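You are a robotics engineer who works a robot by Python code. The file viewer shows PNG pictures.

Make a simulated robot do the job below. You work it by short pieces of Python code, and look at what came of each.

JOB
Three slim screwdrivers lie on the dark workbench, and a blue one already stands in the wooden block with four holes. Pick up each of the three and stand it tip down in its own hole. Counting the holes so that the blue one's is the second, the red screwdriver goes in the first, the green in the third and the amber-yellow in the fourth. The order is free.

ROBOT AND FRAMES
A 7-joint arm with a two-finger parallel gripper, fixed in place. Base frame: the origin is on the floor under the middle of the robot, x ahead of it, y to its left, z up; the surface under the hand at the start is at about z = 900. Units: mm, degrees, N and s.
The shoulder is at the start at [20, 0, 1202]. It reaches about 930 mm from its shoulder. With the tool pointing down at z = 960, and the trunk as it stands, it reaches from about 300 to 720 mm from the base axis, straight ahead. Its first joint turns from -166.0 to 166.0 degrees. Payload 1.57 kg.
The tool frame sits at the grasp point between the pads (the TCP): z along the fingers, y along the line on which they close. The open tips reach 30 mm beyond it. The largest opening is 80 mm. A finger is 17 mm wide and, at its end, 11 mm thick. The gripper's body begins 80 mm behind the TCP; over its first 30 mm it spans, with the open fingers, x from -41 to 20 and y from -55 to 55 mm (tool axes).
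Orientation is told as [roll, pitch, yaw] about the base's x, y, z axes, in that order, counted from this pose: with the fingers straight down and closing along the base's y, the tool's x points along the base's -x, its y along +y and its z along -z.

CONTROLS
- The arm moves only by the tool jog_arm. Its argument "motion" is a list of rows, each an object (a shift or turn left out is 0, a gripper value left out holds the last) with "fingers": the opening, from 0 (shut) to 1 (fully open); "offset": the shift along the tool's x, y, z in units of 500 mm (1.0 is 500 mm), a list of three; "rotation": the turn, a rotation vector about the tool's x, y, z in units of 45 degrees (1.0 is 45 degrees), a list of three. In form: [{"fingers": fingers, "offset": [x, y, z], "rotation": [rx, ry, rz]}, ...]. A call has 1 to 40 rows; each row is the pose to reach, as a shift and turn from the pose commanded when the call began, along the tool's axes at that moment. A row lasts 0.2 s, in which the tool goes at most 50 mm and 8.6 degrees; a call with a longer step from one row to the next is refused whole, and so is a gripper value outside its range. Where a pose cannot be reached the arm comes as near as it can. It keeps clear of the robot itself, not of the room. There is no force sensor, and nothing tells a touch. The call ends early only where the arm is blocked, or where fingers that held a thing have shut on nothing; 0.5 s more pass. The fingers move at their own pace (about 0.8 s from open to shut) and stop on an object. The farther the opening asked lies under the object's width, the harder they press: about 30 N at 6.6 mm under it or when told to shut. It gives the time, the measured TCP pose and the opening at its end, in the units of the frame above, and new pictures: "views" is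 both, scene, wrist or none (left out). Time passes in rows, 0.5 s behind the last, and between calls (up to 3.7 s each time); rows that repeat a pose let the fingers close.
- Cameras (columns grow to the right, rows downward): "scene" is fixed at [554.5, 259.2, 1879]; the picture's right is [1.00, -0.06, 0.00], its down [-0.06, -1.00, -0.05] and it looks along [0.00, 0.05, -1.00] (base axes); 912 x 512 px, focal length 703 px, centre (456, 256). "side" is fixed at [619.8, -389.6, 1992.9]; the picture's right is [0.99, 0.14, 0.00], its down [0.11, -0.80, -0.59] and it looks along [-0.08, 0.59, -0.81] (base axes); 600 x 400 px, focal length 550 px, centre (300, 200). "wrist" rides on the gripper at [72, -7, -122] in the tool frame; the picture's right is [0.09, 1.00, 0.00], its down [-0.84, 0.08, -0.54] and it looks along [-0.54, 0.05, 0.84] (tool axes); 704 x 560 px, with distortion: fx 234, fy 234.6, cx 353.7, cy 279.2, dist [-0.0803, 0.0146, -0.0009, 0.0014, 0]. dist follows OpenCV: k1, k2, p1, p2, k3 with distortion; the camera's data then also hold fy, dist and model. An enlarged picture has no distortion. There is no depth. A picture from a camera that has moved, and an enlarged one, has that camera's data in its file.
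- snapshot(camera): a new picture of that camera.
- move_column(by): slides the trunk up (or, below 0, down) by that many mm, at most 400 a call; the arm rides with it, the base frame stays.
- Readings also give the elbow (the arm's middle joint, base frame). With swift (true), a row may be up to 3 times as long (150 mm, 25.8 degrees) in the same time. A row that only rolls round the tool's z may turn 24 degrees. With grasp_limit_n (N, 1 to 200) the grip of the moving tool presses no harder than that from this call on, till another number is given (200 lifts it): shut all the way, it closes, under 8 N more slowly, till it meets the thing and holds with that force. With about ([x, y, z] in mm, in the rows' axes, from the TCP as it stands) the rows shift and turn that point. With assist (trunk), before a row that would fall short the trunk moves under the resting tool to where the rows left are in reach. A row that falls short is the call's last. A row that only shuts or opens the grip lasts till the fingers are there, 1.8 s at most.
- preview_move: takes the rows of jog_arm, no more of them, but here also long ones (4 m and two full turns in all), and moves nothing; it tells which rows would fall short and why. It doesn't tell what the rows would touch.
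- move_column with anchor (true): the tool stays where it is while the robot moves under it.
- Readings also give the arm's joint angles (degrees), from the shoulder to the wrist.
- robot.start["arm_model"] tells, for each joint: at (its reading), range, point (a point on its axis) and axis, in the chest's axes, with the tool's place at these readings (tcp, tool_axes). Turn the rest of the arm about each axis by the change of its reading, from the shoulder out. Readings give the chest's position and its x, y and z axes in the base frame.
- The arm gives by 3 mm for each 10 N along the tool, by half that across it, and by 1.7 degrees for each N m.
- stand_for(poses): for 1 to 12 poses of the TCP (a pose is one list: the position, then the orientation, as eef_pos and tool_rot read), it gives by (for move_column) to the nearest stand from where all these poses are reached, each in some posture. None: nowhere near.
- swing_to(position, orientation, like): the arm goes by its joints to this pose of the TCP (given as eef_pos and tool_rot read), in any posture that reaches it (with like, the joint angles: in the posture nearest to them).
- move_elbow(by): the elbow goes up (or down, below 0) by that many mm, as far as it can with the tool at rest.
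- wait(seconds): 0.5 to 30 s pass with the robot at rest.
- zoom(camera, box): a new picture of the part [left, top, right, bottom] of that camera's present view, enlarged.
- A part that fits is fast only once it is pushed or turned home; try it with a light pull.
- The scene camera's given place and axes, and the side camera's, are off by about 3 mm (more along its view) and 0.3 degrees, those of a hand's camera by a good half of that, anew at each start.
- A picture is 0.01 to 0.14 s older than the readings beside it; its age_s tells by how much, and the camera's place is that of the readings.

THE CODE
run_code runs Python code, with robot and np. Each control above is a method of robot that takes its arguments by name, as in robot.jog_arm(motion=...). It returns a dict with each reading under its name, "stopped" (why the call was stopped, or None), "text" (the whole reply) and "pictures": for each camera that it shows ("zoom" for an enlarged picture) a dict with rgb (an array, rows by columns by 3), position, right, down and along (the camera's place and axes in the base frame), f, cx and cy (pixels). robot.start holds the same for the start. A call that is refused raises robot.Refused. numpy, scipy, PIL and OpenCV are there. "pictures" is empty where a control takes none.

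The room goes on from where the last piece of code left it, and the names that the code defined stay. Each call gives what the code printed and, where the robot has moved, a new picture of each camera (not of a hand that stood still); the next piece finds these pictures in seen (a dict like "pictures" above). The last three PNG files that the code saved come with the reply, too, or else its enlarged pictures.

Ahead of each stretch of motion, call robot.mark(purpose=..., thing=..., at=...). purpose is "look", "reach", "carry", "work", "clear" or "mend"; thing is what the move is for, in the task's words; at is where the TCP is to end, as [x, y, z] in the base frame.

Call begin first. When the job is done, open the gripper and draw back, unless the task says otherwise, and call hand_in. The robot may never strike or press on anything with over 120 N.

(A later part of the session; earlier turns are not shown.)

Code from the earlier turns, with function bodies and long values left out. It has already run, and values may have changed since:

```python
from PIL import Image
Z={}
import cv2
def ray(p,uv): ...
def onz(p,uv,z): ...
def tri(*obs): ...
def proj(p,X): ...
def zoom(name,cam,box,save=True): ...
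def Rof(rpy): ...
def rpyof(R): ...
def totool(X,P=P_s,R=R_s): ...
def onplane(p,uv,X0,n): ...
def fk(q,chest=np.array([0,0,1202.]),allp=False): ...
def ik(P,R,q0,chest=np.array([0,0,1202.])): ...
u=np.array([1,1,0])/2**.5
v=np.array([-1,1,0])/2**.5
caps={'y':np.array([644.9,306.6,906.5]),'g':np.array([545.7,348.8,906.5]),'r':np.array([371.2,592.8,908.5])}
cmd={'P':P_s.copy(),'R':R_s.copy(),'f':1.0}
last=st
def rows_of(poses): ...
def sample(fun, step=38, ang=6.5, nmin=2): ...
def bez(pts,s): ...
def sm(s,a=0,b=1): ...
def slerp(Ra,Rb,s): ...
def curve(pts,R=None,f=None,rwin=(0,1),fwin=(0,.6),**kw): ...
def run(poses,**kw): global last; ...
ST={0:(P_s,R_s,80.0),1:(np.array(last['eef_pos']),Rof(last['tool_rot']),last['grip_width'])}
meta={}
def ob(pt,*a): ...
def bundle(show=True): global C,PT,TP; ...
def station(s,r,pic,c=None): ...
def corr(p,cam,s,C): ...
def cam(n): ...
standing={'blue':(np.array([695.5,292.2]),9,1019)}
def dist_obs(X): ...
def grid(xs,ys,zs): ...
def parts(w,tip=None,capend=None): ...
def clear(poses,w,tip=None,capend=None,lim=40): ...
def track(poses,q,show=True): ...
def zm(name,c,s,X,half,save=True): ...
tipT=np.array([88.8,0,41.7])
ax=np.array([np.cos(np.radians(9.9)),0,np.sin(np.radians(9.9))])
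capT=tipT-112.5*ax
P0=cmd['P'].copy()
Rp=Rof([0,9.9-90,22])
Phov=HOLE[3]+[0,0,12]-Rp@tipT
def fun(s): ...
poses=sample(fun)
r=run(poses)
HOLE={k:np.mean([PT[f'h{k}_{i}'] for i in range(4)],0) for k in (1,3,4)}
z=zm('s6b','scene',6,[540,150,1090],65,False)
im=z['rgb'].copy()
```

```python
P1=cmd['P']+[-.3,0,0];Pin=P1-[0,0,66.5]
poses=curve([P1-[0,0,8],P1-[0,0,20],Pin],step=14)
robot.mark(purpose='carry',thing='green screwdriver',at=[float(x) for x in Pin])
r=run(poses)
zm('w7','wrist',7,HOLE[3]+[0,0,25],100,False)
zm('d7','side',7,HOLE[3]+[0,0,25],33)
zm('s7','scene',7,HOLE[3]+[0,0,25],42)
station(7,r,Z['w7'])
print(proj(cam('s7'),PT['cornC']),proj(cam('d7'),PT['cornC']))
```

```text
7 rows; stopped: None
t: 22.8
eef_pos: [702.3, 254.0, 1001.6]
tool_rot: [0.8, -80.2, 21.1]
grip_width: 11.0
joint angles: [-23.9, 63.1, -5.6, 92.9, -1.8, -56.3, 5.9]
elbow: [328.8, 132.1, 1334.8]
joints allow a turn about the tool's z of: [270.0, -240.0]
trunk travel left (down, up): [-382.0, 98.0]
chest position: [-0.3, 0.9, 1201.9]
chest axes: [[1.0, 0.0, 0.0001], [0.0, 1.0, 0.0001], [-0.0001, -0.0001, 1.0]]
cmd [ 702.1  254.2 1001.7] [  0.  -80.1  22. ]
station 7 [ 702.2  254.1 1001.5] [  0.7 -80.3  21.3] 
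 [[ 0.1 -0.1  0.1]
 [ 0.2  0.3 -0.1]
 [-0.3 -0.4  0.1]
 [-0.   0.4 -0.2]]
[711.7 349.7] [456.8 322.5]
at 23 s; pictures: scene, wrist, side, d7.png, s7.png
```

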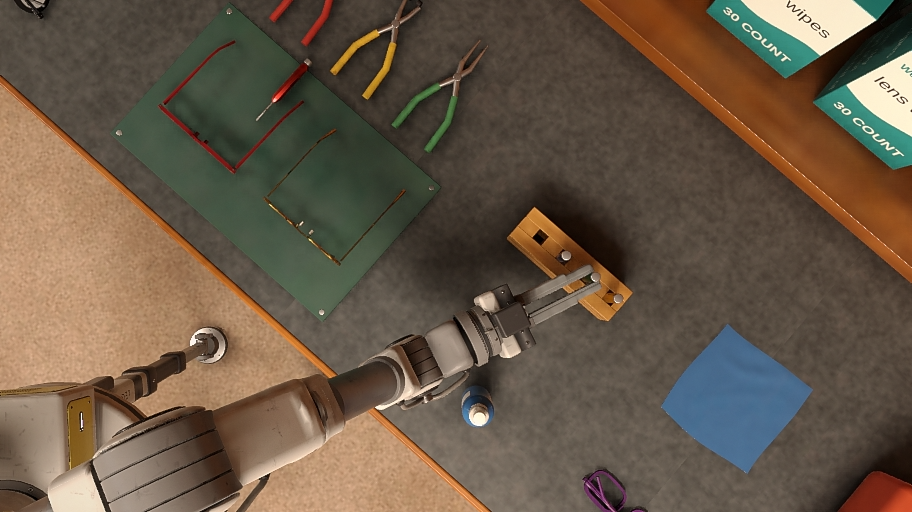

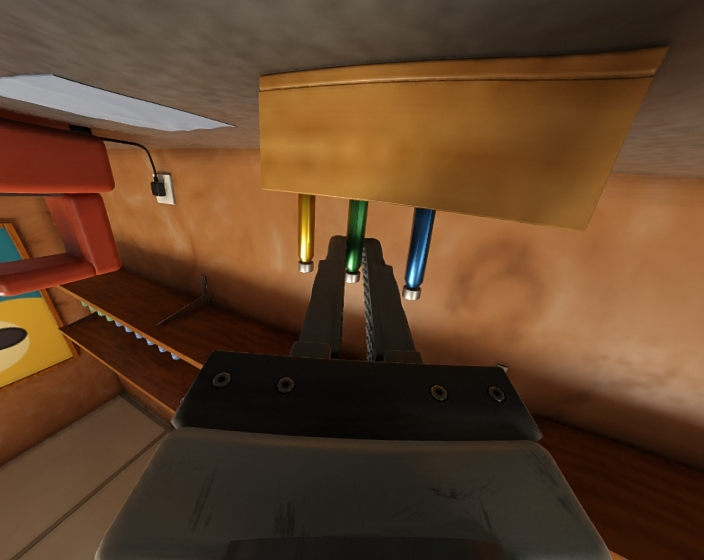

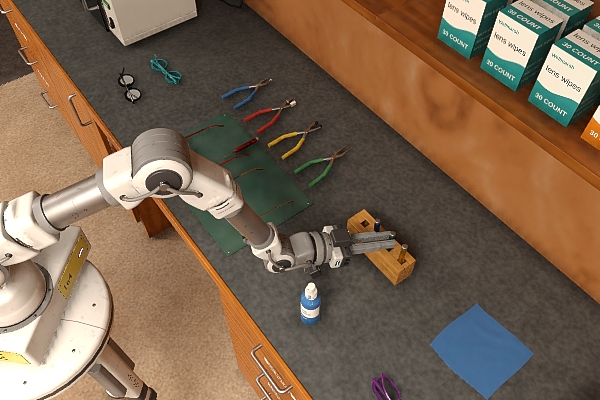

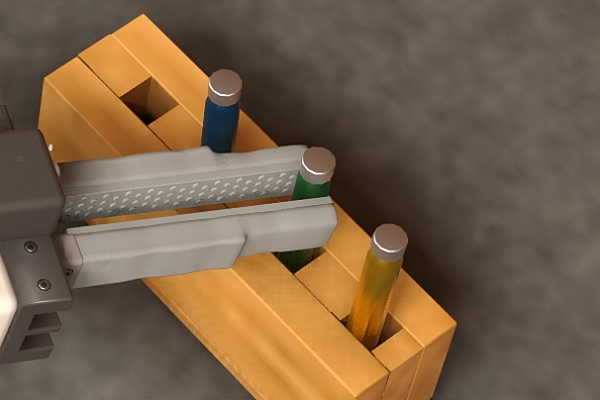

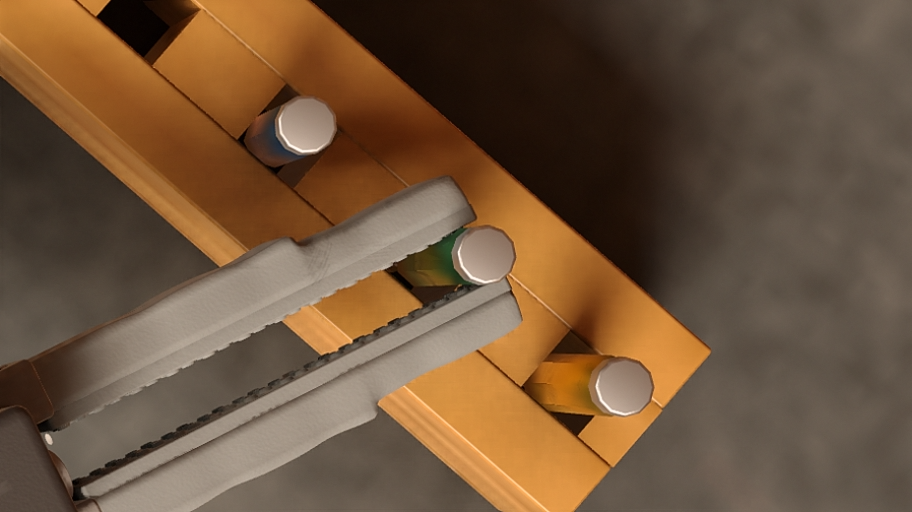

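```python
robot.mark(purpose='clear',thing='green screwdriver',at=[float(x) for x in cmd['P']])
r=run([(cmd['P'],cmd['R'],0.30)])
zm('s7b','scene',7,HOLE[3]+[0,0,25],42)
ob('rcap','red',(555,139.5),'d6r',(402,157));ob('rneck','red',(405,306),'d6r',(261,233));ob('rtip','red',(334,386),'d6r',(193,269));ob('rgl','red',(535,304),'d6r',(356,252));ob('rgl2','red',(244,49),'d6r',(195,78))
bundle(False)
for k in('rcap','rneck','rtip','rgl','rgl2'): print(k,PT[k],(PT[k]-PT['rcap'])@u,(PT[k]-PT['rcap'])@v)
standing['green']=(HOLE[3][:2],7,1020);standing['yellow']=(np.array([752.5,235.6]),7,1020)
Rg=Rof([0,5,45]);gp=PT['rcap']-20*u;gp[2]=908
Pg=gp-25.5*Rg[:,2];print(Pg)
P0=cmd['P'].copy();zt=cmd['R'][:,2].copy()
def fun(s):
    P=bez([P0,P0-22*zt+[0,0,35],P0-60*zt+[0,0,90],[480,400,1110],Pg+[0,-10,110],Pg+[0,0,30]],s)
    t=sm(s,0.04,0.95)*.5+.5*np.clip((s-.1)/.82,0,1)
    return P,Rof([0,-80.1+85.1*t,22+23*sm(t,0,.9)]),None
poses=sample(fun)
track(poses,last['joint angles']);clear(poses,24)
print(robot.preview_move(motion=rows_of(poses))['text'])
```

```text
1 rows; stopped: None
t: 23.4
eef_pos: [701.9, 252.5, 999.7]
tool_rot: [0.4, -80.3, 21.6]
grip_width: 23.9
joint angles: [-23.9, 63.3, -5.6, 92.9, -1.7, -56.5, 5.8]
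elbow: [327.5, 131.5, 1333.7]
joints allow a turn about the tool's z of: [270.0, -240.0]
trunk travel left (down, up): [-382.0, 98.0]
chest position: [-0.3, 0.9, 1201.9]
chest axes: [[1.0, 0.0, 0.0001], [0.0, 1.0, 0.0], [-0.0001, 0.0, 1.0]]
cmd [ 702.1  254.2 1001.7] [  0.  -80.1  22. ]
rcap [368.9 589.5 908.4] 0.0 0.0
rneck [316.6 537.7 907.6] -73.59597504310153 0.35742117811103435
rtip [292.4 512.5 908.7] -108.59447726598857 -0.3353665590422521
rgl [358.2 537.  902.7] -44.690049240078075 -29.549076838928354
rgl2 [266.8 628.2 903.5] -44.82220402515108 99.52728007747055
[356.3 576.9 933.4]
[ 695.5  252.  1013.6] [ -0. -80.  22.] [-24.   60.7  -5.7  95.5  -1.9 -56.3   5.8]
[ 682.7  251.8 1031. ] [  0.  -76.7  22.1] [-24.6  55.8  -5.7  99.6  -2.3 -52.1   5.9]
[ 666.8  256.8 1045.6] [  0.  -70.7  23. ] [-25.3  50.2  -5.4 102.8  -3.6 -43.7   6.2]
[ 649.   266.2 1056.8] [  0.  -64.7  24.4] [-25.9  45.5  -4.7 104.7  -5.3 -35.    6.6]
[ 629.7  279.1 1065.3] [  0.  -58.9  26.3] [-26.5  41.6  -3.3 105.5  -7.1 -26.2   7.1]
[ 609.3  294.8 1071.5] [ -0.  -53.2  28.5] [-26.9  38.7  -1.4 105.4  -9.  -17.4   7.6]
[ 587.7  313.1 1075.7] [  0.  -47.5  30.9] [-27.3  36.6   1.2 104.4 -10.4  -8.7   7.9]
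[ 565.2  333.6 1077.9] [ -0.  -41.9  33.4] [-28.   35.5   3.7 102.7 -11.    0.    7.8]
[ 541.7  356.3 1078.2] [  0.  -36.3  35.9] [-29.7  35.2   5.6 100.2 -11.    8.6   7.6]
[ 517.2  381.1 1076.5] [  0.  -30.7  38.4] [-32.3  35.9   6.8  96.8 -10.8  17.1   7.8]
[ 492.8  407.  1072.7] [  0.  -25.2  40.5] [-35.4  37.4   7.5  92.6 -10.7  25.2   8.5]
[ 469.   433.2 1067. ] [ -0.  -20.   42.3] [-38.7  39.9   8.1  87.7 -10.6  33.1   9.6]
[ 446.   459.5 1059.2] [  0.  -14.9  43.6] [-42.1  43.1   8.5  81.9 -10.5  40.8  11. ]
[ 423.8  485.8 1049.3] [  0.  -10.   44.5] [-45.4  47.3   8.9  75.1 -10.2  48.4  12.5]
[ 402.7  511.8 1036.6] [-0.  -5.2 45. ] [-48.5  52.4   9.2  67.   -9.8  56.1  14. ]
[ 383.1  537.  1020.4] [ 0.  -0.5 45. ] [-51.5  58.8   9.5  57.1  -9.2  64.3  15.5]
[366.3 560.1 998.9] [ 0.   4.1 45. ] [-54.3  67.    9.9  44.3  -8.5  73.3  16.3]
[357.7 573.6 976.6] [ 0.  5. 45.] [-56.   72.    9.9  37.7  -8.4  75.5  17. ]
[356.3 576.9 963.4] [ 0.  5. 45.] [-56.4  74.    9.9  36.   -8.5  75.3  17.1]
{'fing-table': (32.8, 18), 'fing-block': (38.8, 0), 'fing-blue': (2.5, 0), 'fing-yellow': (13.7, 0), 'fing-green': (4.7, 0), 'body-bottle': (32.3, 1), 'ring-bottle': (22.3, 0), 'wrist-bottle': (8.8, 0)}
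every row is in reach
at 23 s; pictures: scene, wrist, side, s7b.png
```

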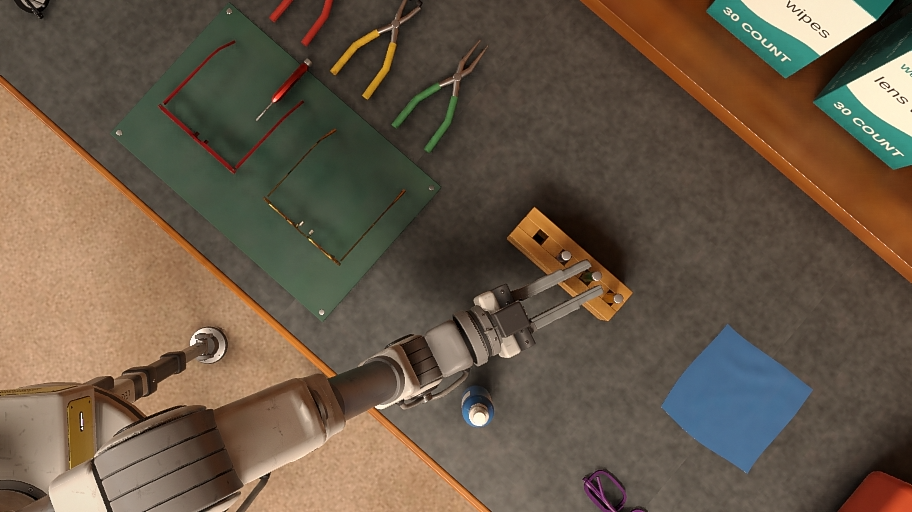

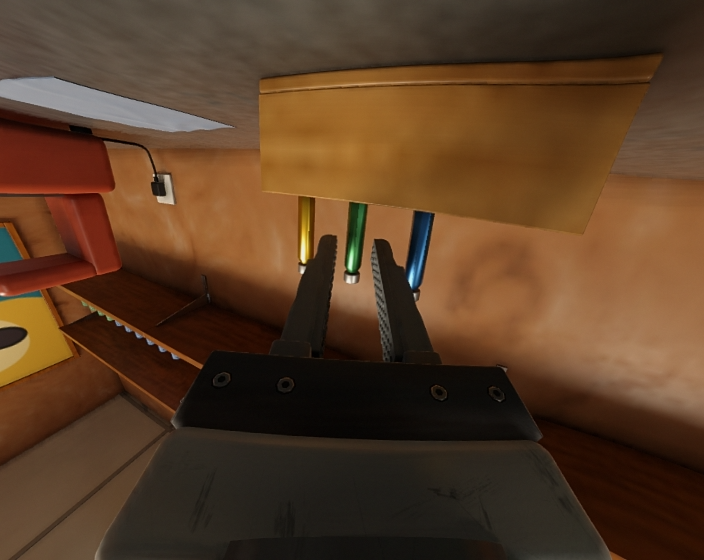

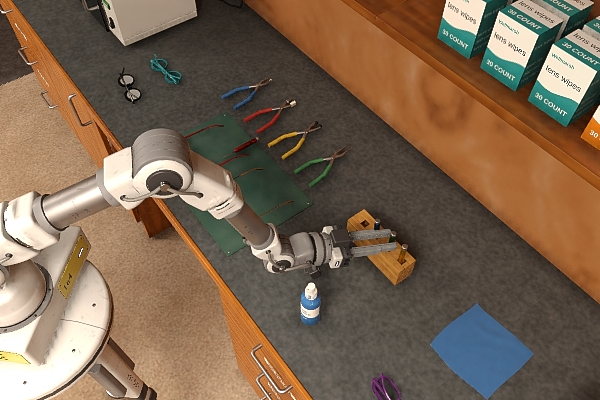

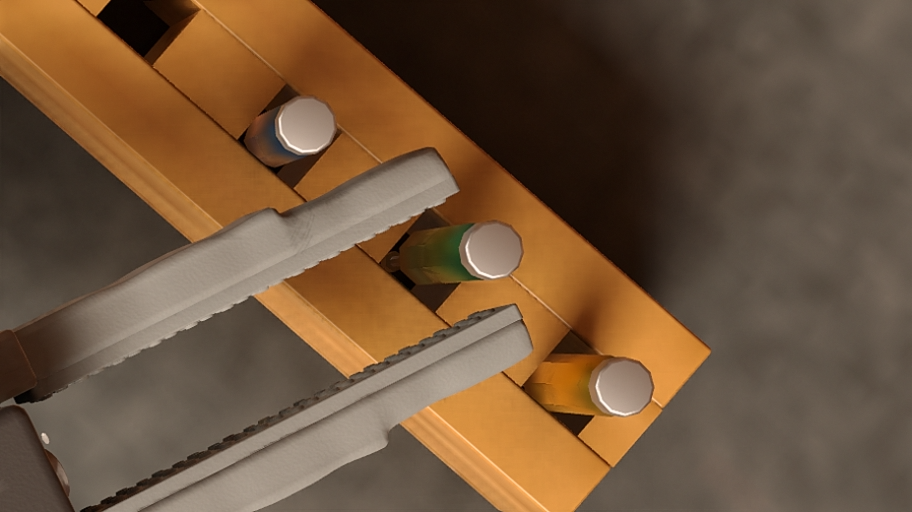

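```python
robot.mark(purpose='reach',thing='red screwdriver',at=[float(x) for x in Pg])
r=run(poses)
zoom('w8_a','wrist',[270,80,450,300]);meta['w8_a']=('wrist',8)
zm('d8','side',8,gp-20*u,33)
station(8,r,Z['w8_a'])
for k in('rtip','rneck','rcap','rgl'): print(k,proj(cam('w8_a'),PT[k]),totool(PT[k],*ST[8][:2]))
zm('d8b','side',8,HOLE[3]+[0,0,15],45)
zm('s8b','scene',8,HOLE[3]+[0,0,35],60,False)
```

```text
19 rows; stopped: None
t: 27.7
eef_pos: [354.4, 578.6, 962.0]
tool_rot: [0.0, 4.9, 44.8]
grip_width: 23.9
joint angles: [-56.7, 74.0, 9.1, 36.1, -7.8, 75.1, 17.0]
elbow: [210.4, 300.9, 1268.7]
joints allow a turn about the tool's z of: [160.0, -200.0]
trunk travel left (down, up): [-382.0, 98.0]
chest position: [-0.3, 0.9, 1201.9]
chest axes: [[1.0, 0.0, 0.0001], [0.0, 1.0, 0.0], [-0.0001, 0.0, 1.0]]
cmd [356.3 576.9 963.4] [ 0.  5. 45.]
station 8 [355.4 577.7 961.8] [-0.   4.9 44.9] 
 [[-1.   0.9  0.2]
 [ 0.2 -0.4  0.2]
 [ 0.1 -0.1 -1.1]
 [ 1.1 -0.5  1.2]]
rtip [362.7  79.8] [85.8 -1.8 60.7]
rneck [351.4 231.6] [50.8 -1.  58.8]
rcap [328.7 467.8] [-22.4  -1.2  51.7]
rgl [247.4 323.3] [ 21.5 -30.9  61.3]
at 28 s; pictures: scene, wrist, side, w8_a.png, d8.png, d8b.png
```

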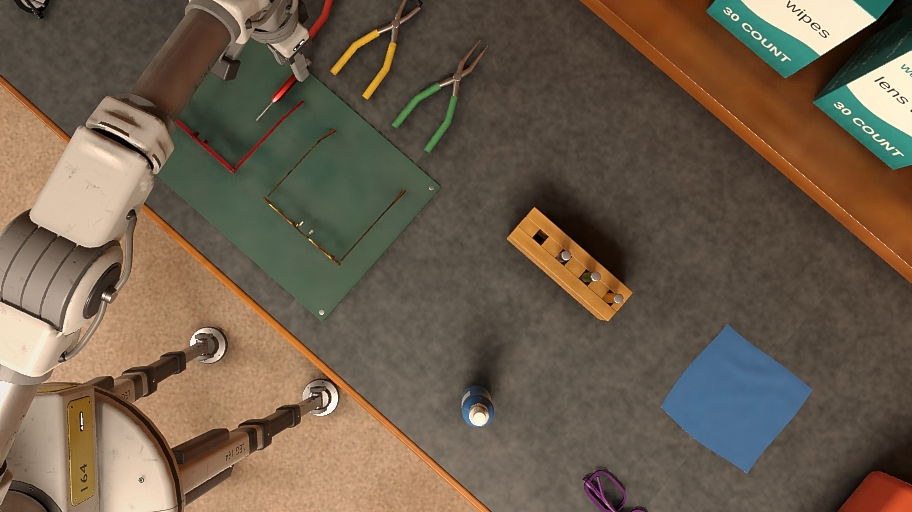

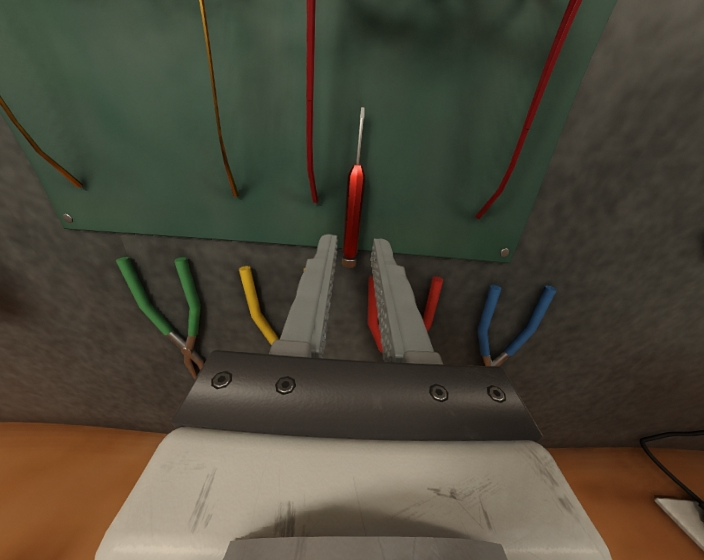

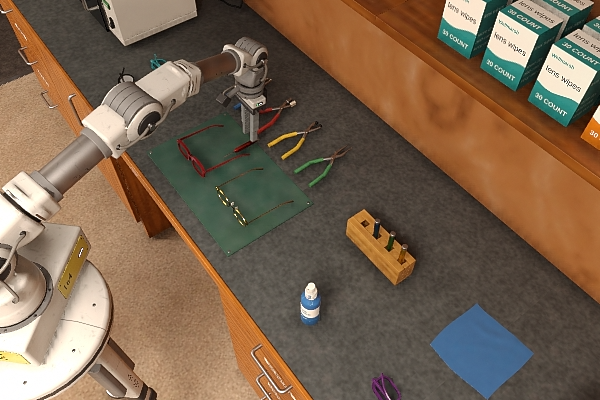

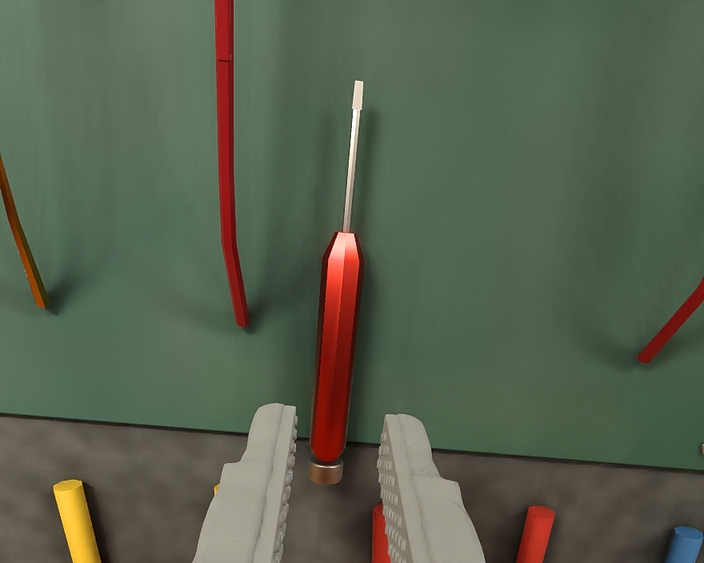

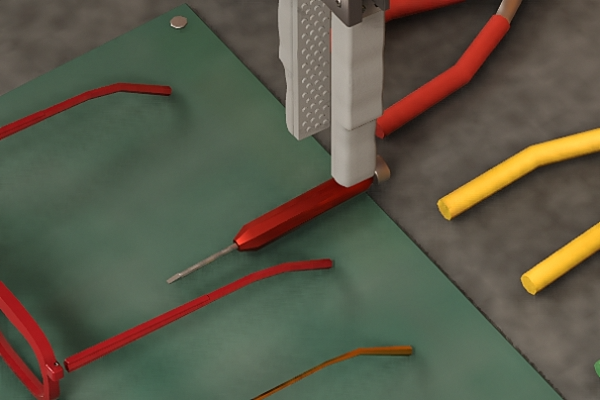

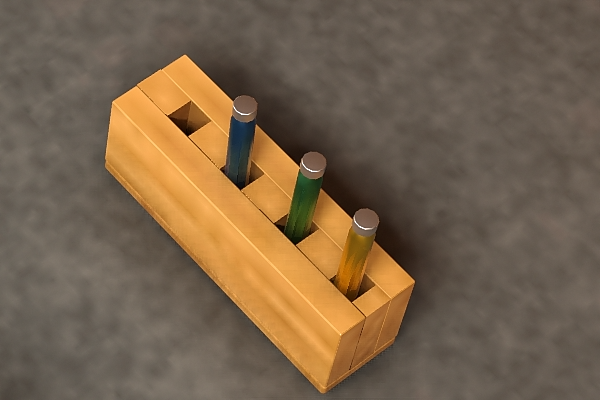

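```python
ob('rcap','w8_a',(326,471));ob('rneck','w8_a',(347,232));ob('rtip','w8_a',(359,81));ob('rgl','w8_a',(242,325));ob('rgl2','w8_a',(643,361))
ob('Tp+','d8',(298,140));
bundle(False)
P,R,_=ST[8];P=P+C[8][:3];print(C[8],P)
for k in('rcap','rneck','rtip','rgl','rgl2','rivet','gneck','gcap'): print(k,PT[k],totool(PT[k],P,R))
```

```text
[-0.2 -0.  -0.  -0.   0.  -0. ] [355.2 577.7 961.8]
rcap [369.8 589.2 909.5] [-22.9  -2.2  50.6]
rneck [317.5 537.1 908.9] [50.6 -2.2 57.5]
rtip [293.2 512.3 909.5] [85.3 -2.7 59.8]
rgl [359.2 536.3 904.3] [ 21.3 -32.2  59.6]
rgl2 [267.8 627.7 904.6] [21.7 97.  59.2]
rivet [530.3 403.5 902.9] [  -6.3 -247.1   58.7]
gneck [491.2 293.6 906.1] [  98.9 -297.4   64.6]
gcap [543.5 345.5 906.2] [  25.5 -297.5   58.1]
at 28 s; pictures: none, as the robot has not moved
```

```python
Pg=cmd['P']-2.2*v-[0,0,27.3]
robot.mark(purpose='reach',thing='red screwdriver',at=[float(x) for x in Pg])
P0=cmd['P'].copy()
r=run([(P0+(Pg-P0)*s,cmd['R'],None) for s in (.3,.65,.88,1)])
zoom('w9_a','wrist',[270,80,450,300]);meta['w9_a']=('wrist',9)
zm('d9','side',9,gp-20*u,33)
station(9,r,Z['w9_a'])
for k in('rtip','rneck','rcap','rgl'): print(k,proj(cam('w9_a'),PT[k]),totool(PT[k],*ST[9][:2]))
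```

```text
4 rows; stopped: None
t: 28.8
eef_pos: [358.4, 577.3, 936.0]
tool_rot: [0.0, 4.9, 44.8]
grip_width: 23.9
joint angles: [-56.6, 76.8, 9.0, 34.6, -7.8, 73.6, 16.7]
elbow: [210.6, 301.1, 1250.7]
joints allow a turn about the tool's z of: [160.0, -200.0]
trunk travel left (down, up): [-382.0, 98.0]
chest position: [-0.1, 1.0, 1201.9]
chest axes: [[1.0, 0.0, -0.0001], [0.0, 1.0, -0.0001], [0.0001, 0.0001, 1.0]]
cmd [357.9 575.4 936.1] [ 0.  5. 45.]
station 9 [358.5 577.2 936.3] [ 0.1  4.9 44.8] 
 [[-0.1  0.1 -0.3]
 [-0.1  0.3  0.6]
 [ 0.6  0.5 -0. ]
 [-0.5 -1.5 -0.6]]
rtip [377.6  45.9] [89.5 -0.  34.4]
rneck [361.4 227.4] [54.8  0.5 32.1]
rcap [334.5 498.4] [-18.6   0.5  25.3]
rgl [239.2 334.5] [ 25.5 -29.5  34.2]
at 29 s; pictures: scene, wrist, side, w9_a.png, d9.png
```

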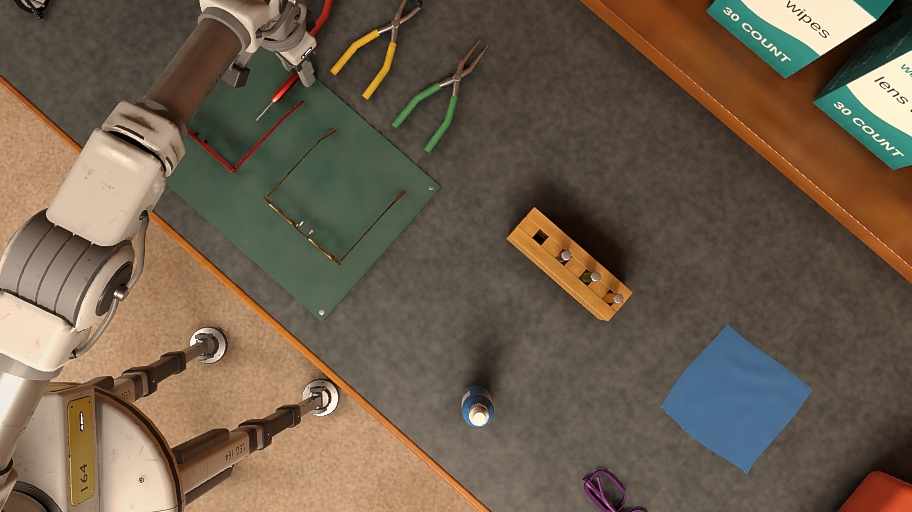

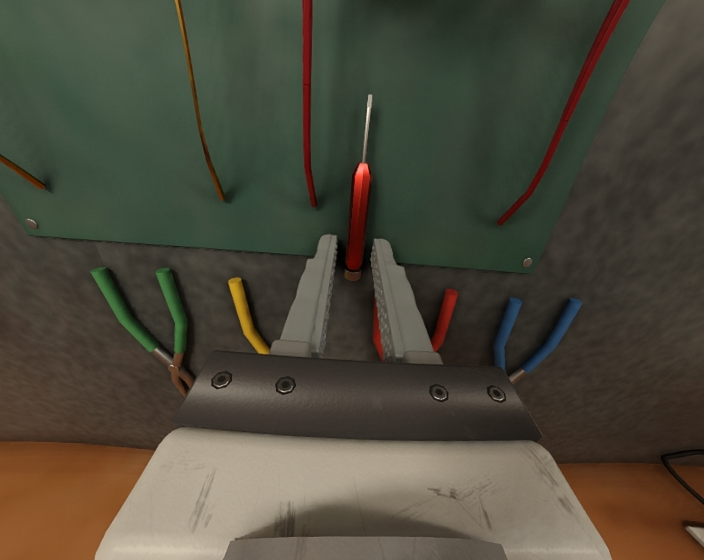

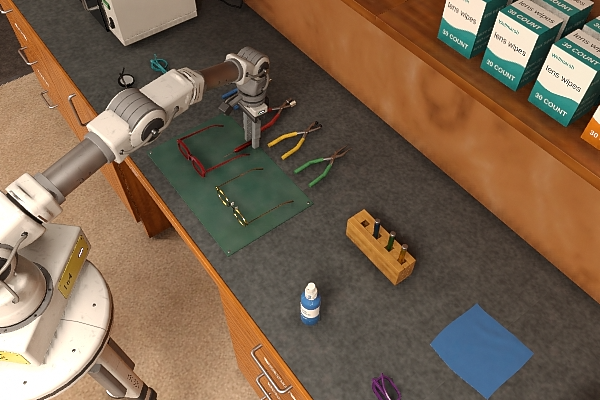

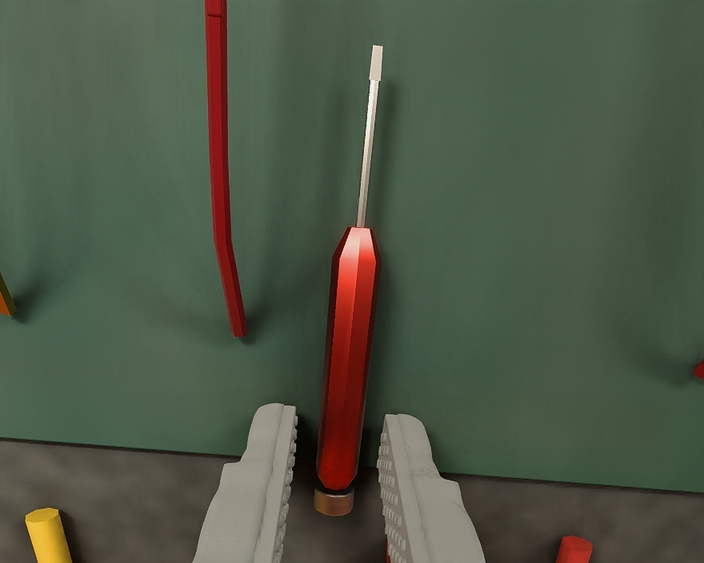

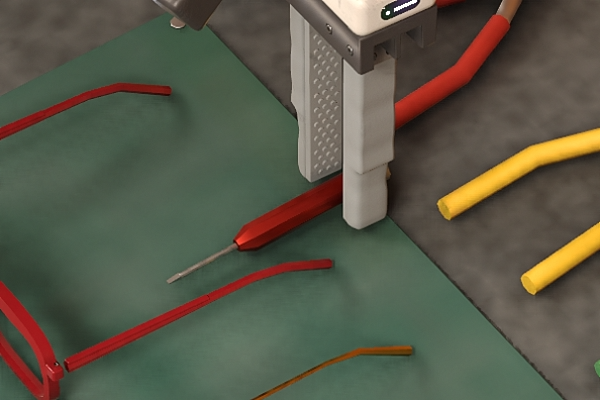

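```python
r=run([(cmd['P'],cmd['R'],0.0)])
zoom('w9_g','wrist',[270,80,450,300]);meta['w9_g']=('wrist',9)
HOLE={k:np.mean([PT[f'h{k}_{i}'] for i in range(4)],0) for k in (1,3,4)}
tipT=np.array([90.,-0.3,34.4]);ax=np.array([np.cos(np.radians(4.9)),0,np.sin(np.radians(4.9))]);capT=tipT-112.5*ax
Rp=Rof([0,4.9-90,28]);Phov=HOLE[1]+[0,0,12]-Rp@tipT
P0=cmd['P'].copy()
def fun(s):
    P=bez([P0,P0+[0,0,70],P0+[10,-20,150],[520,360,1095],Phov-45*Rp[:,2]+[0,0,30],Phov],s)
    t=sm(s,0.08,0.97)*.5+.5*np.clip((s-.14)/.79,0,1)
    return P,Rof([0,5+(-85.1-5)*t,45-17*sm(t,.1,1)]),None
poses=sample(fun)
track(poses,last['joint angles']);clear(poses,12,tipT,capT)
clear([(Phov-[0,0,h],Rp,None) for h in (0,30,50,65)],24)
print([round(float((P+R@tipT)[2])) for P,R,_ in poses])
print(robot.preview_move(motion=rows_of(poses))['text'])
```

```text
1 rows; stopped: None
t: 29.3
eef_pos: [358.4, 577.4, 936.2]
tool_rot: [0.0, 4.8, 44.9]
grip_width: 10.8
joint angles: [-56.6, 76.9, 9.0, 34.6, -7.8, 73.6, 16.7]
elbow: [210.6, 301.1, 1250.7]
joints allow a turn about the tool's z of: [160.0, -200.0]
trunk travel left (down, up): [-382.0, 98.0]
chest position: [-0.2, 0.9, 1201.9]
chest axes: [[1.0, 0.0, 0.0], [0.0, 1.0, 0.0], [0.0, 0.0, 1.0]]
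cmd [357.9 575.4 936.1] [ 0.  5. 45.]
[358.1 575.  950.3] [ 0.  5. 45.] [-56.4  74.9   9.   36.3  -7.8  74.1  16.6]
[361.3 570.3 978.2] [ 0.   4.7 45. ] [-55.8  71.2   9.1  39.1  -7.7  74.7  16.4]
[ 369.9  558.4 1004.7] [ 0.  -0.6 45. ] [-54.3  62.1   8.6  53.   -8.6  64.8  16.9]
[ 381.5  543.1 1023.6] [-0.  -7.  44.9] [-52.8  54.6   7.8  65.   -9.6  54.2  17.2]
[ 395.4  525.3 1038.6] [  0.  -13.3  44.4] [-51.3  48.5   6.7  74.9 -10.8  44.1  17.7]
[ 411.1  505.8 1050.7] [  0.  -19.5  43.4] [-50.2  43.6   5.   83.4 -12.   34.4  18.7]
[ 428.1  485.2 1060.5] [ -0.  -25.7  42. ] [-49.6  39.7   2.6  90.7 -13.5  24.8  20.2]
[ 446.1  463.9 1068.5] [  0.  -31.8  40.4] [-49.9  36.8  -1.2  96.9 -15.   15.3  22.2]
[ 465.   442.2 1075. ] [  0.  -37.9  38.6] [-51.7  35.   -6.8 102.3 -16.1   5.7  24.4]
[ 484.7  420.4 1080.1] [  0.  -43.9  36.7] [-54.8  34.5 -13.9 106.7 -15.5  -4.1  25.6]
[ 505.1  398.8 1083.9] [  0.  -50.   34.8] [-57.2  35.3 -20.2 110.1 -12.9 -13.8  25. ]
[ 526.   377.6 1086.5] [  0.  -56.1  33. ] [-57.8  37.  -24.3 112.6  -9.9 -23.3  23.8]
[ 547.6  357.2 1087.9] [ -0.  -62.2  31.3] [-56.9  39.5 -26.7 114.1  -7.3 -32.7  22.8]
[ 569.6  338.3 1087.9] [ -0.  -68.3  29.9] [-55.1  42.9 -28.  114.3  -5.  -42.   22.4]
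[ 592.1  321.8 1086.1] [  0.  -74.6  28.8] [-52.8  47.1 -28.7 113.1  -2.7 -50.8  22.5]
[ 615.1  309.4 1081.6] [  0.  -80.9  28.1] [-50.2  52.2 -28.8 110.3  -0.4 -59.   22.8]
[ 634.5  305.3 1074. ] [ -0. -85.  28.] [-48.1  56.7 -28.5 106.3   1.4 -63.6  23.1]
[ 646.   308.2 1066.3] [ -0.  -85.1  28. ] [-47.2  58.6 -28.2 103.4   1.5 -62.7  23.4]
{'fing-table': (19.7, 0), 'fing-blue': (38.6, 17), 'shaft-table': (21.3, 0), 'shaft-block': (9.8, 17), 'shaft-blue': (27.6, 17), 'handle-table': (17.2, 0), 'handle-blue': (23.6, 17)}
{'fing-block': (28.9, 3), 'fing-blue': (7.1, 3), 'cam-table': (18.2, 3)}
[924, 951, 969, 979, 984, 988, 990, 992, 993, 993, 993, 993, 992, 992, 990, 987, 981, 974]
every row is in reach
at 29 s; pictures: scene, wrist, side, w9_g.png
```

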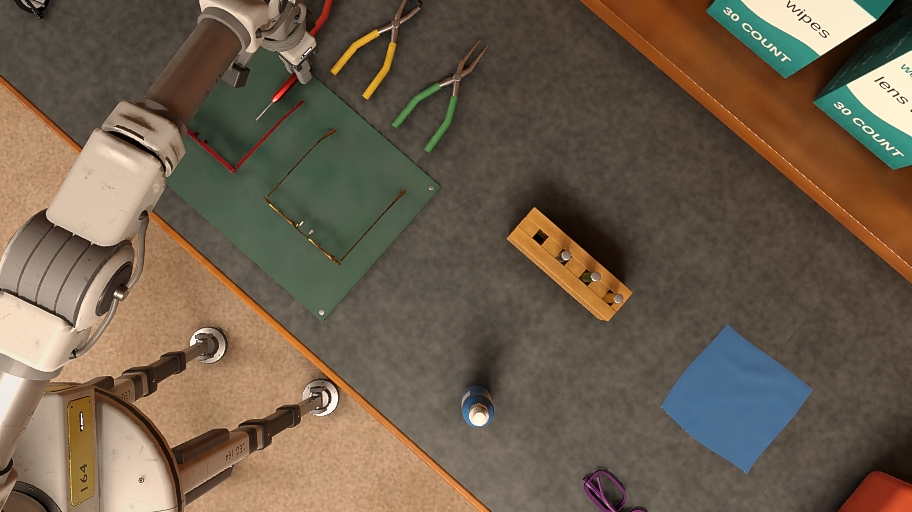

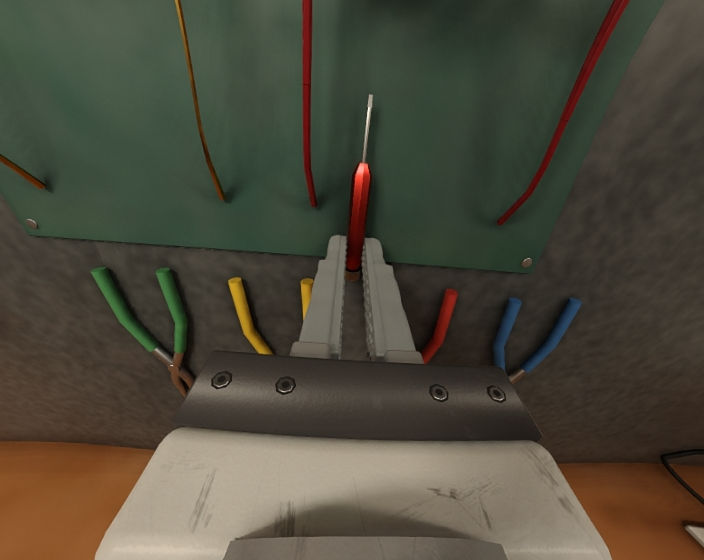

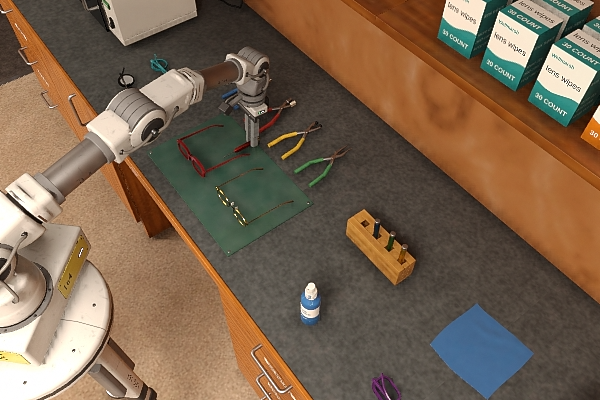

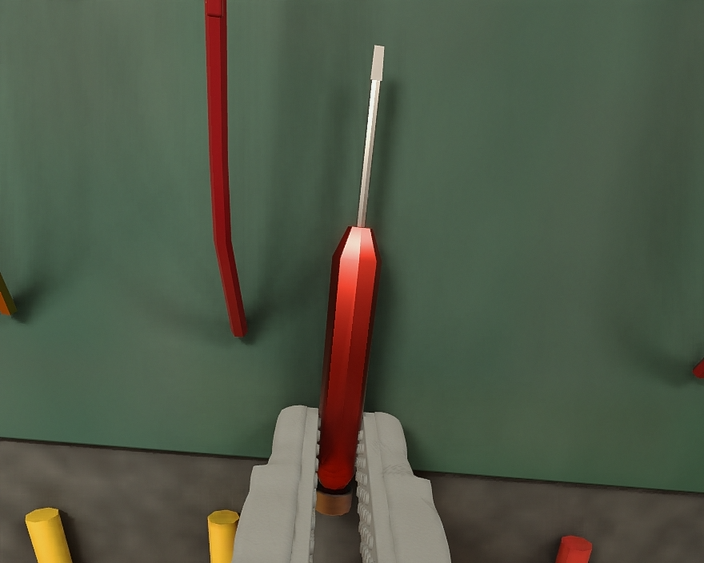

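```python
best=None
for a in (.1,.25,.4,.5):
    def fun(s):
        P=bez([P0,P0+[0,0,80],P0+[10,-20,175],[530,350,1100],Phov-45*Rp[:,2]+[0,0,30],Phov],s)
        t=sm(s,0.1,0.97)*.5+.5*np.clip((s-.17)/.76,0,1)
        return P,Rof([0,5+(-85.1-5)*t,45-17*sm(t,a,1)]),None
    ps=sample(fun);q=track(ps,last['joint angles'],False);print(a,len(ps),q)
    if best is None or abs(q[2])<best[0]: best=(abs(q[2]),ps)
poses=best[1];clear(poses,12,tipT,capT)
pv=robot.preview_move(motion=rows_of(poses))['text'];assert 'every row' in pv,pv
robot.mark(purpose='carry',thing='red screwdriver',at=[float(x) for x in Phov-[0,0,65]])
r=run(poses)
zm('w10','wrist',10,HOLE[1]+[0,0,35],100)
zm('d10','side',10,HOLE[1]+[0,0,55],33)
zm('s10','scene',10,HOLE[1]+[0,0,55],42)
station(10,r,Z['w10'])
```

```text
0.1 19 [-44.8  57.6 -25.  103.4   0.9 -62.8  20.7]
0.25 19 [-40.3  56.  -19.1 103.4  -0.  -62.8  15.8]
0.4 19 [-34.3  54.7 -11.4 103.4  -1.3 -62.7   9.8]
0.5 19 [-30.1  54.2  -6.  103.4  -2.1 -62.6   5.7]
{'fing-table': (19.5, 0), 'fing-blue': (38.6, 18), 'shaft-table': (21.1, 0), 'shaft-block': (9.8, 18), 'shaft-blue': (27.6, 18), 'handle-table': (17.0, 0), 'handle-blue': (23.6, 18)}
19 rows; stopped: None
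t: 33.5
eef_pos: [647.1, 310.0, 1065.0]
tool_rot: [0.3, -85.4, 27.8]
grip_width: 10.7
joint angles: [-31.5, 54.7, -7.6, 103.1, -1.5, -63.1, 6.8]
elbow: [289.2, 161.2, 1383.4]
joints allow a turn about the tool's z of: [280.0, -260.0]
trunk travel left (down, up): [-382.0, 98.0]
chest position: [-0.1, 0.9, 1202.3]
chest axes: [[1.0, 0.0, -0.0001], [0.0, 1.0, 0.0], [0.0001, 0.0, 1.0]]
cmd [ 646.   308.2 1066.3] [ -0.  -85.1  28. ]
station 10 [ 646.3  309.5 1065. ] [  0.2 -85.4  27.8] 
 [[ 0.8  0.5 -0. ]
 [-0.1 -0.  -0.1]
 [-0.5  0.2 -0.4]
 [-0.3 -1.   0.8]]
at 34 s; pictures: scene, wrist, side, w10.png, d10.png, s10.png
```

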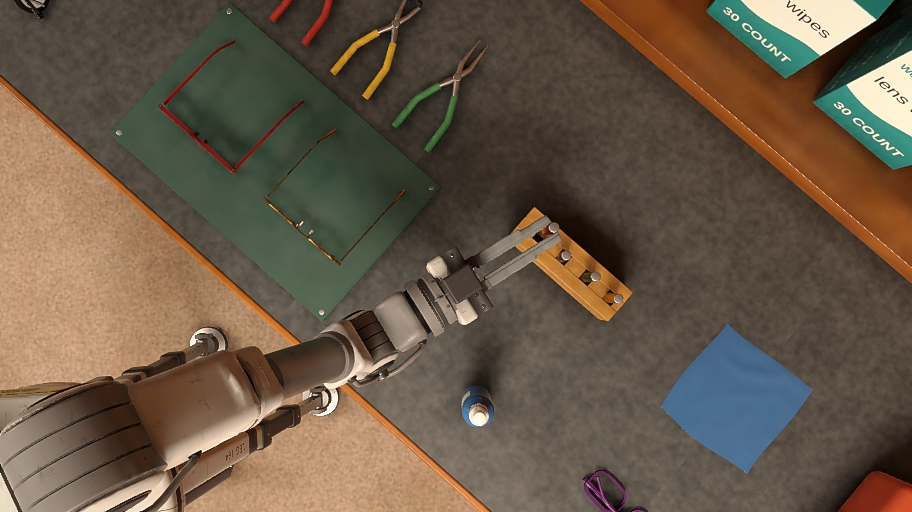

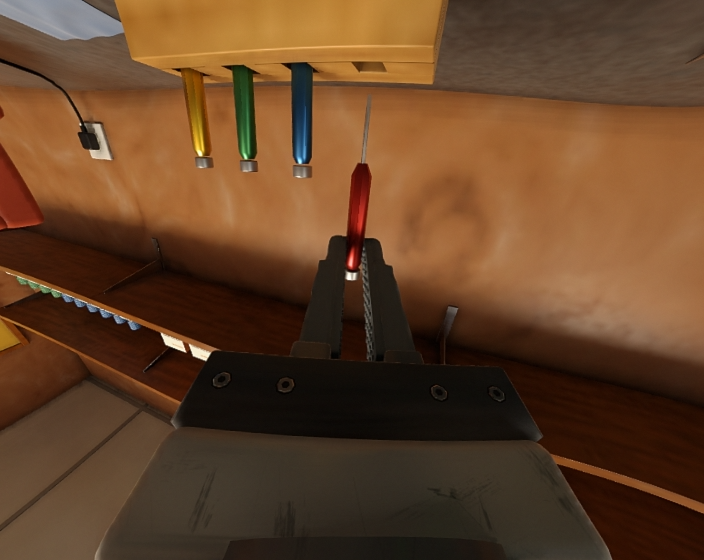

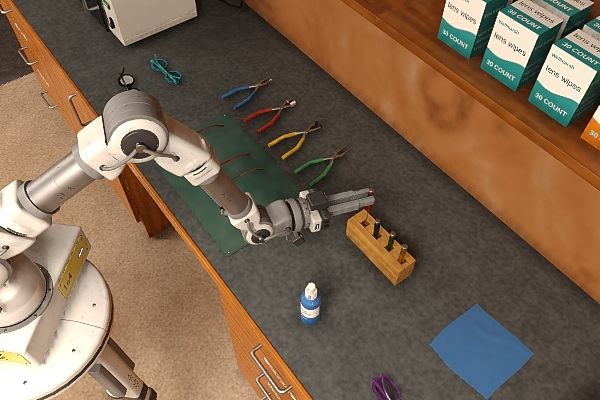

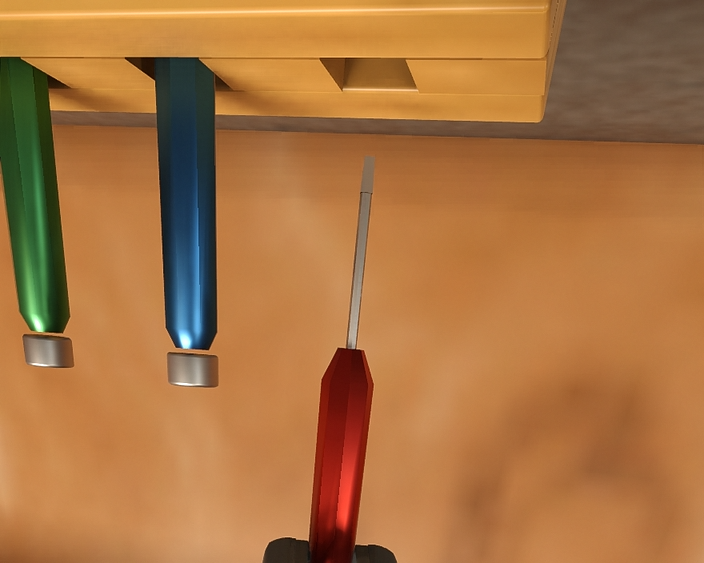

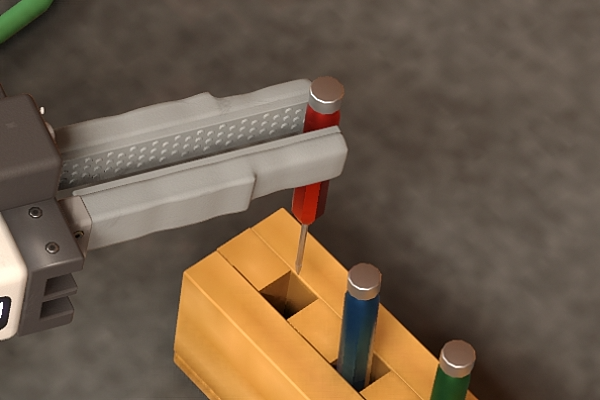

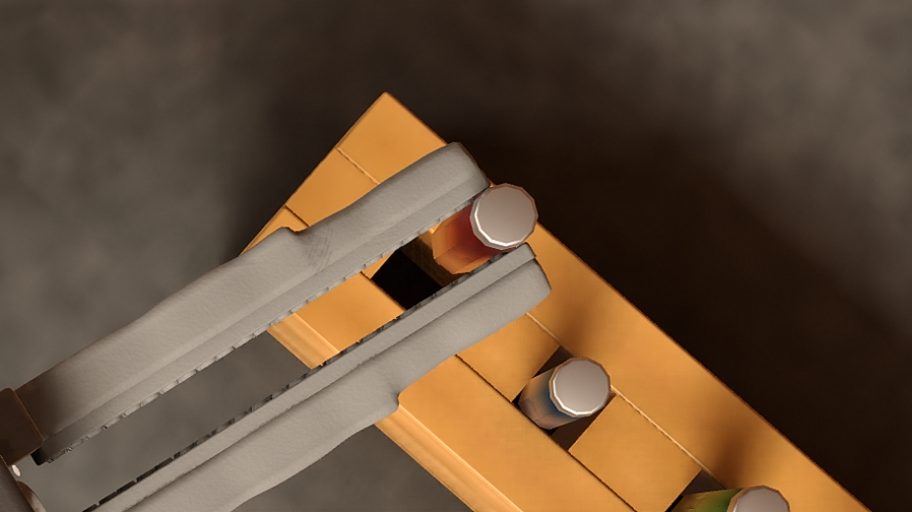

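```python
ob('h1_0','w10',(419,93));ob('h1_1','w10',(342,91));ob('h1_2','w10',(319,58));ob('h1_3','w10',(406,58));ob('cornA','w10',(542,122))
ob('r10tip','w10',(369,156),'d10',(298,273))
ob('r10top','d10',(327,90),'s10',(506,215))
bundle(False)
HOLE={k:np.mean([PT[f'h{k}_{i}'] for i in range(4)],0) for k in (1,3,4)}
print(totool(PT['r10tip'],*ST[10][:2]),totool(PT['r10top'],*ST[10][:2]),np.linalg.norm(PT['r10tip']-PT['r10top']))
print(PT['r10tip']-HOLE[1],PT['r10top']-HOLE[1],HOLE[1],C[10])
```

```text
[89.6 -0.3 35.8] [-21.8  -0.3  25.5] 111.93589887166135
[ 2.   2.3 11.3] [  0.8   1.7 123.3] [669.6 320.4 961.5] [ 0.1  0.1  0.1  0.  -0.   0. ]
at 34 s; pictures: none, as the robot has not moved
```

```python
P1=cmd['P']+[-1.0,-1.5,0];Pin=P1-[0,0,64.3]
poses=curve([P1-[0,0,6],P1-[0,0,18],Pin],Rof([0,-84.7,28]),rwin=(0,.4),step=14)
robot.mark(purpose='carry',thing='red screwdriver',at=[float(x) for x in Pin])
r=run(poses)
zm('d11','side',11,HOLE[1]+[0,0,25],33)
zm('s11','scene',11,HOLE[1]+[0,0,25],42)
print(proj(cam('s11'),PT['cornA']),proj(cam('d11'),PT['cornA']))
```

```text
7 rows; stopped: None
t: 35.3
eef_pos: [646.5, 306.3, 1002.2]
tool_rot: [-1.5, -84.7, 29.4]
grip_width: 10.7
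joint angles: [-30.7, 63.2, -6.9, 99.3, -0.9, -67.0, 6.3]
elbow: [310.5, 166.2, 1334.1]
joints allow a turn about the tool's z of: [270.0, -230.0]
trunk travel left (down, up): [-382.0, 98.0]
chest position: [-0.2, 0.9, 1202.3]
chest axes: [[1.0, 0.0, -0.0001], [0.0, 1.0, 0.0], [0.0001, 0.0, 1.0]]
cmd [ 645.   306.7 1002. ] [  0.  -84.7  28. ]
[404.   79.4] [289.  158.7]
at 35 s; pictures: scene, wrist, side, d11.png, s11.png
```

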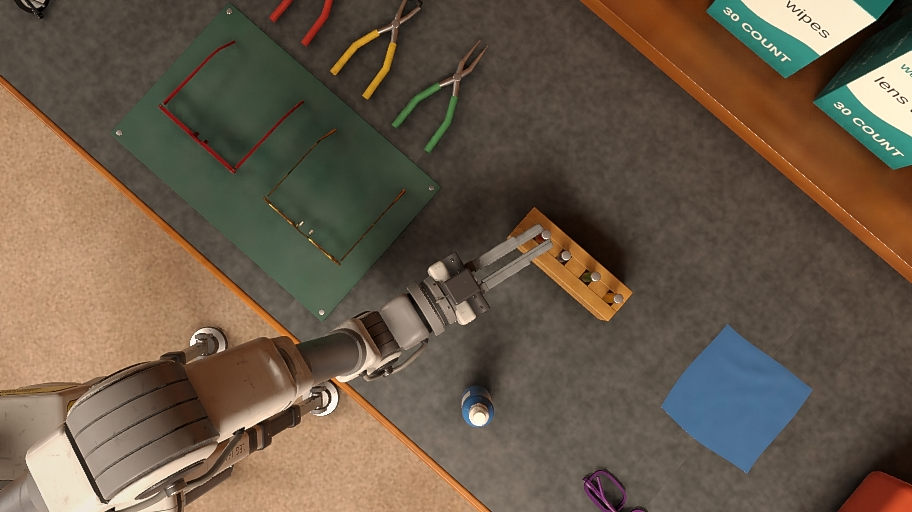

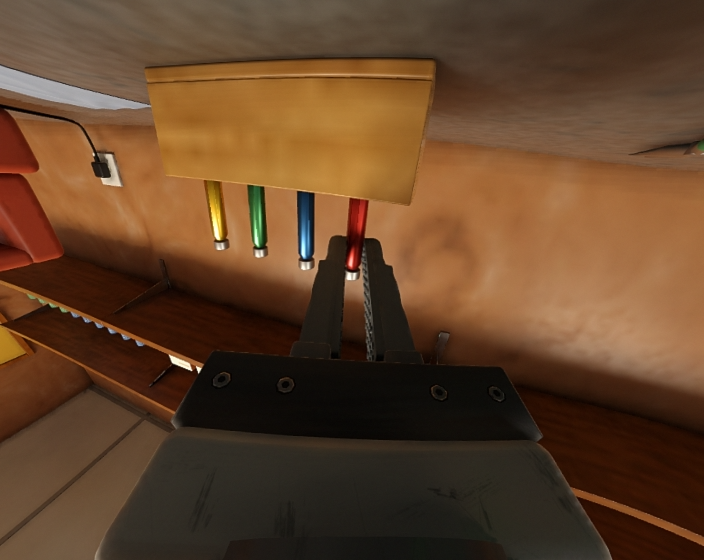

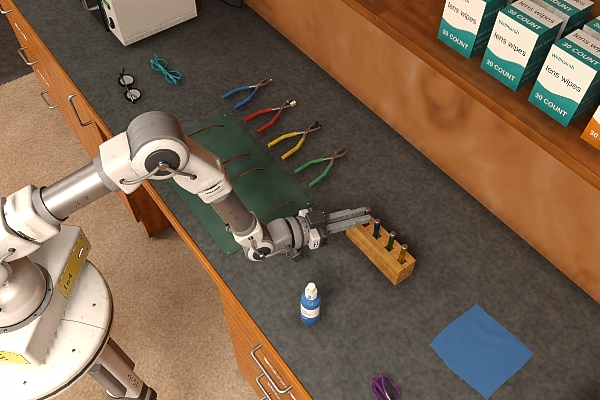

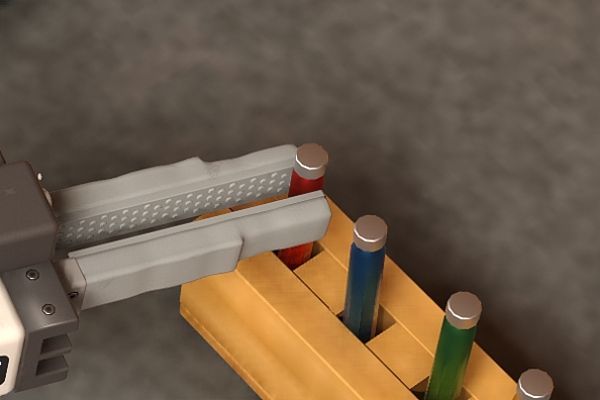

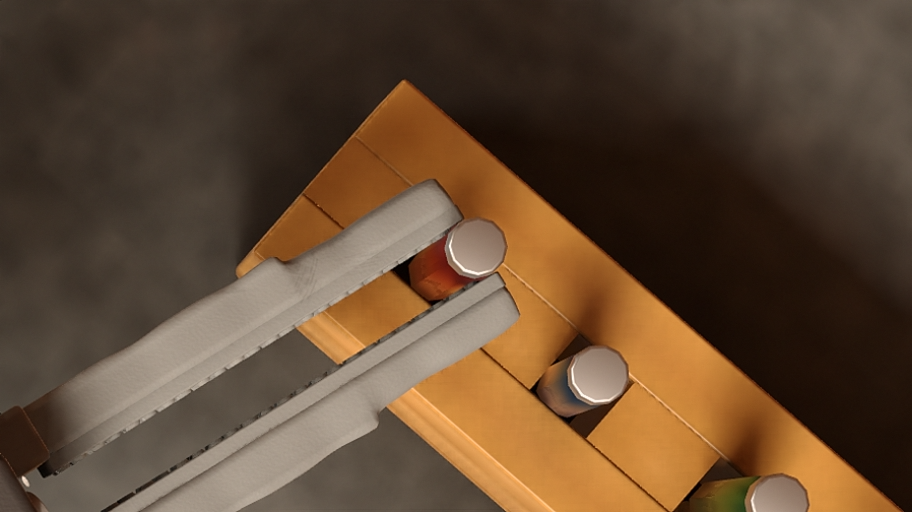

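```python
P0=cmd['P'].copy();zt=cmd['R'][:,2].copy();Pe=P0-95*zt+[0,0,105]
robot.mark(purpose='clear',thing='red screwdriver',at=[float(x) for x in Pe])
back=curve([P0-45*zt+[0,0,22],Pe],Rof([0,-72,28]),rwin=(.2,1),step=32)
poses=[(P0,cmd['R'],0.30)]+[(P,R,0.30 if i<3 else 1.0) for i,(P,R,_) in enumerate(back)]
clear(poses[:4],24);clear(poses[3:],80)
pv=robot.preview_move(motion=rows_of(poses))['text'];assert 'every row' in pv,pv
r=run(poses)
zm('d12','side',12,(HOLE[1]+HOLE[4])/2+[0,0,10],45)
zm('s12','scene',12,(HOLE[1]+HOLE[4])/2+[0,0,25],62)
```

```text
{'fing-block': (29.4, 0), 'fing-blue': (6.8, 0), 'cam-table': (19.7, 0)}
{}
8 rows; stopped: None
t: 37.7
eef_pos: [562.7, 261.8, 1115.6]
tool_rot: [0.0, -71.7, 27.8]
grip_width: 79.7
joint angles: [-32.6, 33.3, -9.2, 124.2, -5.9, -49.3, 7.7]
elbow: [215.2, 116.7, 1483.1]
joints allow a turn about the tool's z of: [300.0, -290.0]
trunk travel left (down, up): [-382.0, 98.0]
chest position: [-0.1, 0.9, 1202.2]
chest axes: [[1.0, 0.0, -0.0001], [0.0, 1.0, 0.0], [0.0001, 0.0, 1.0]]
cmd [ 561.5  262.3 1115.7] [  0. -72.  28.]
at 38 s; pictures: scene, wrist, side, d12.png, s12.png
```

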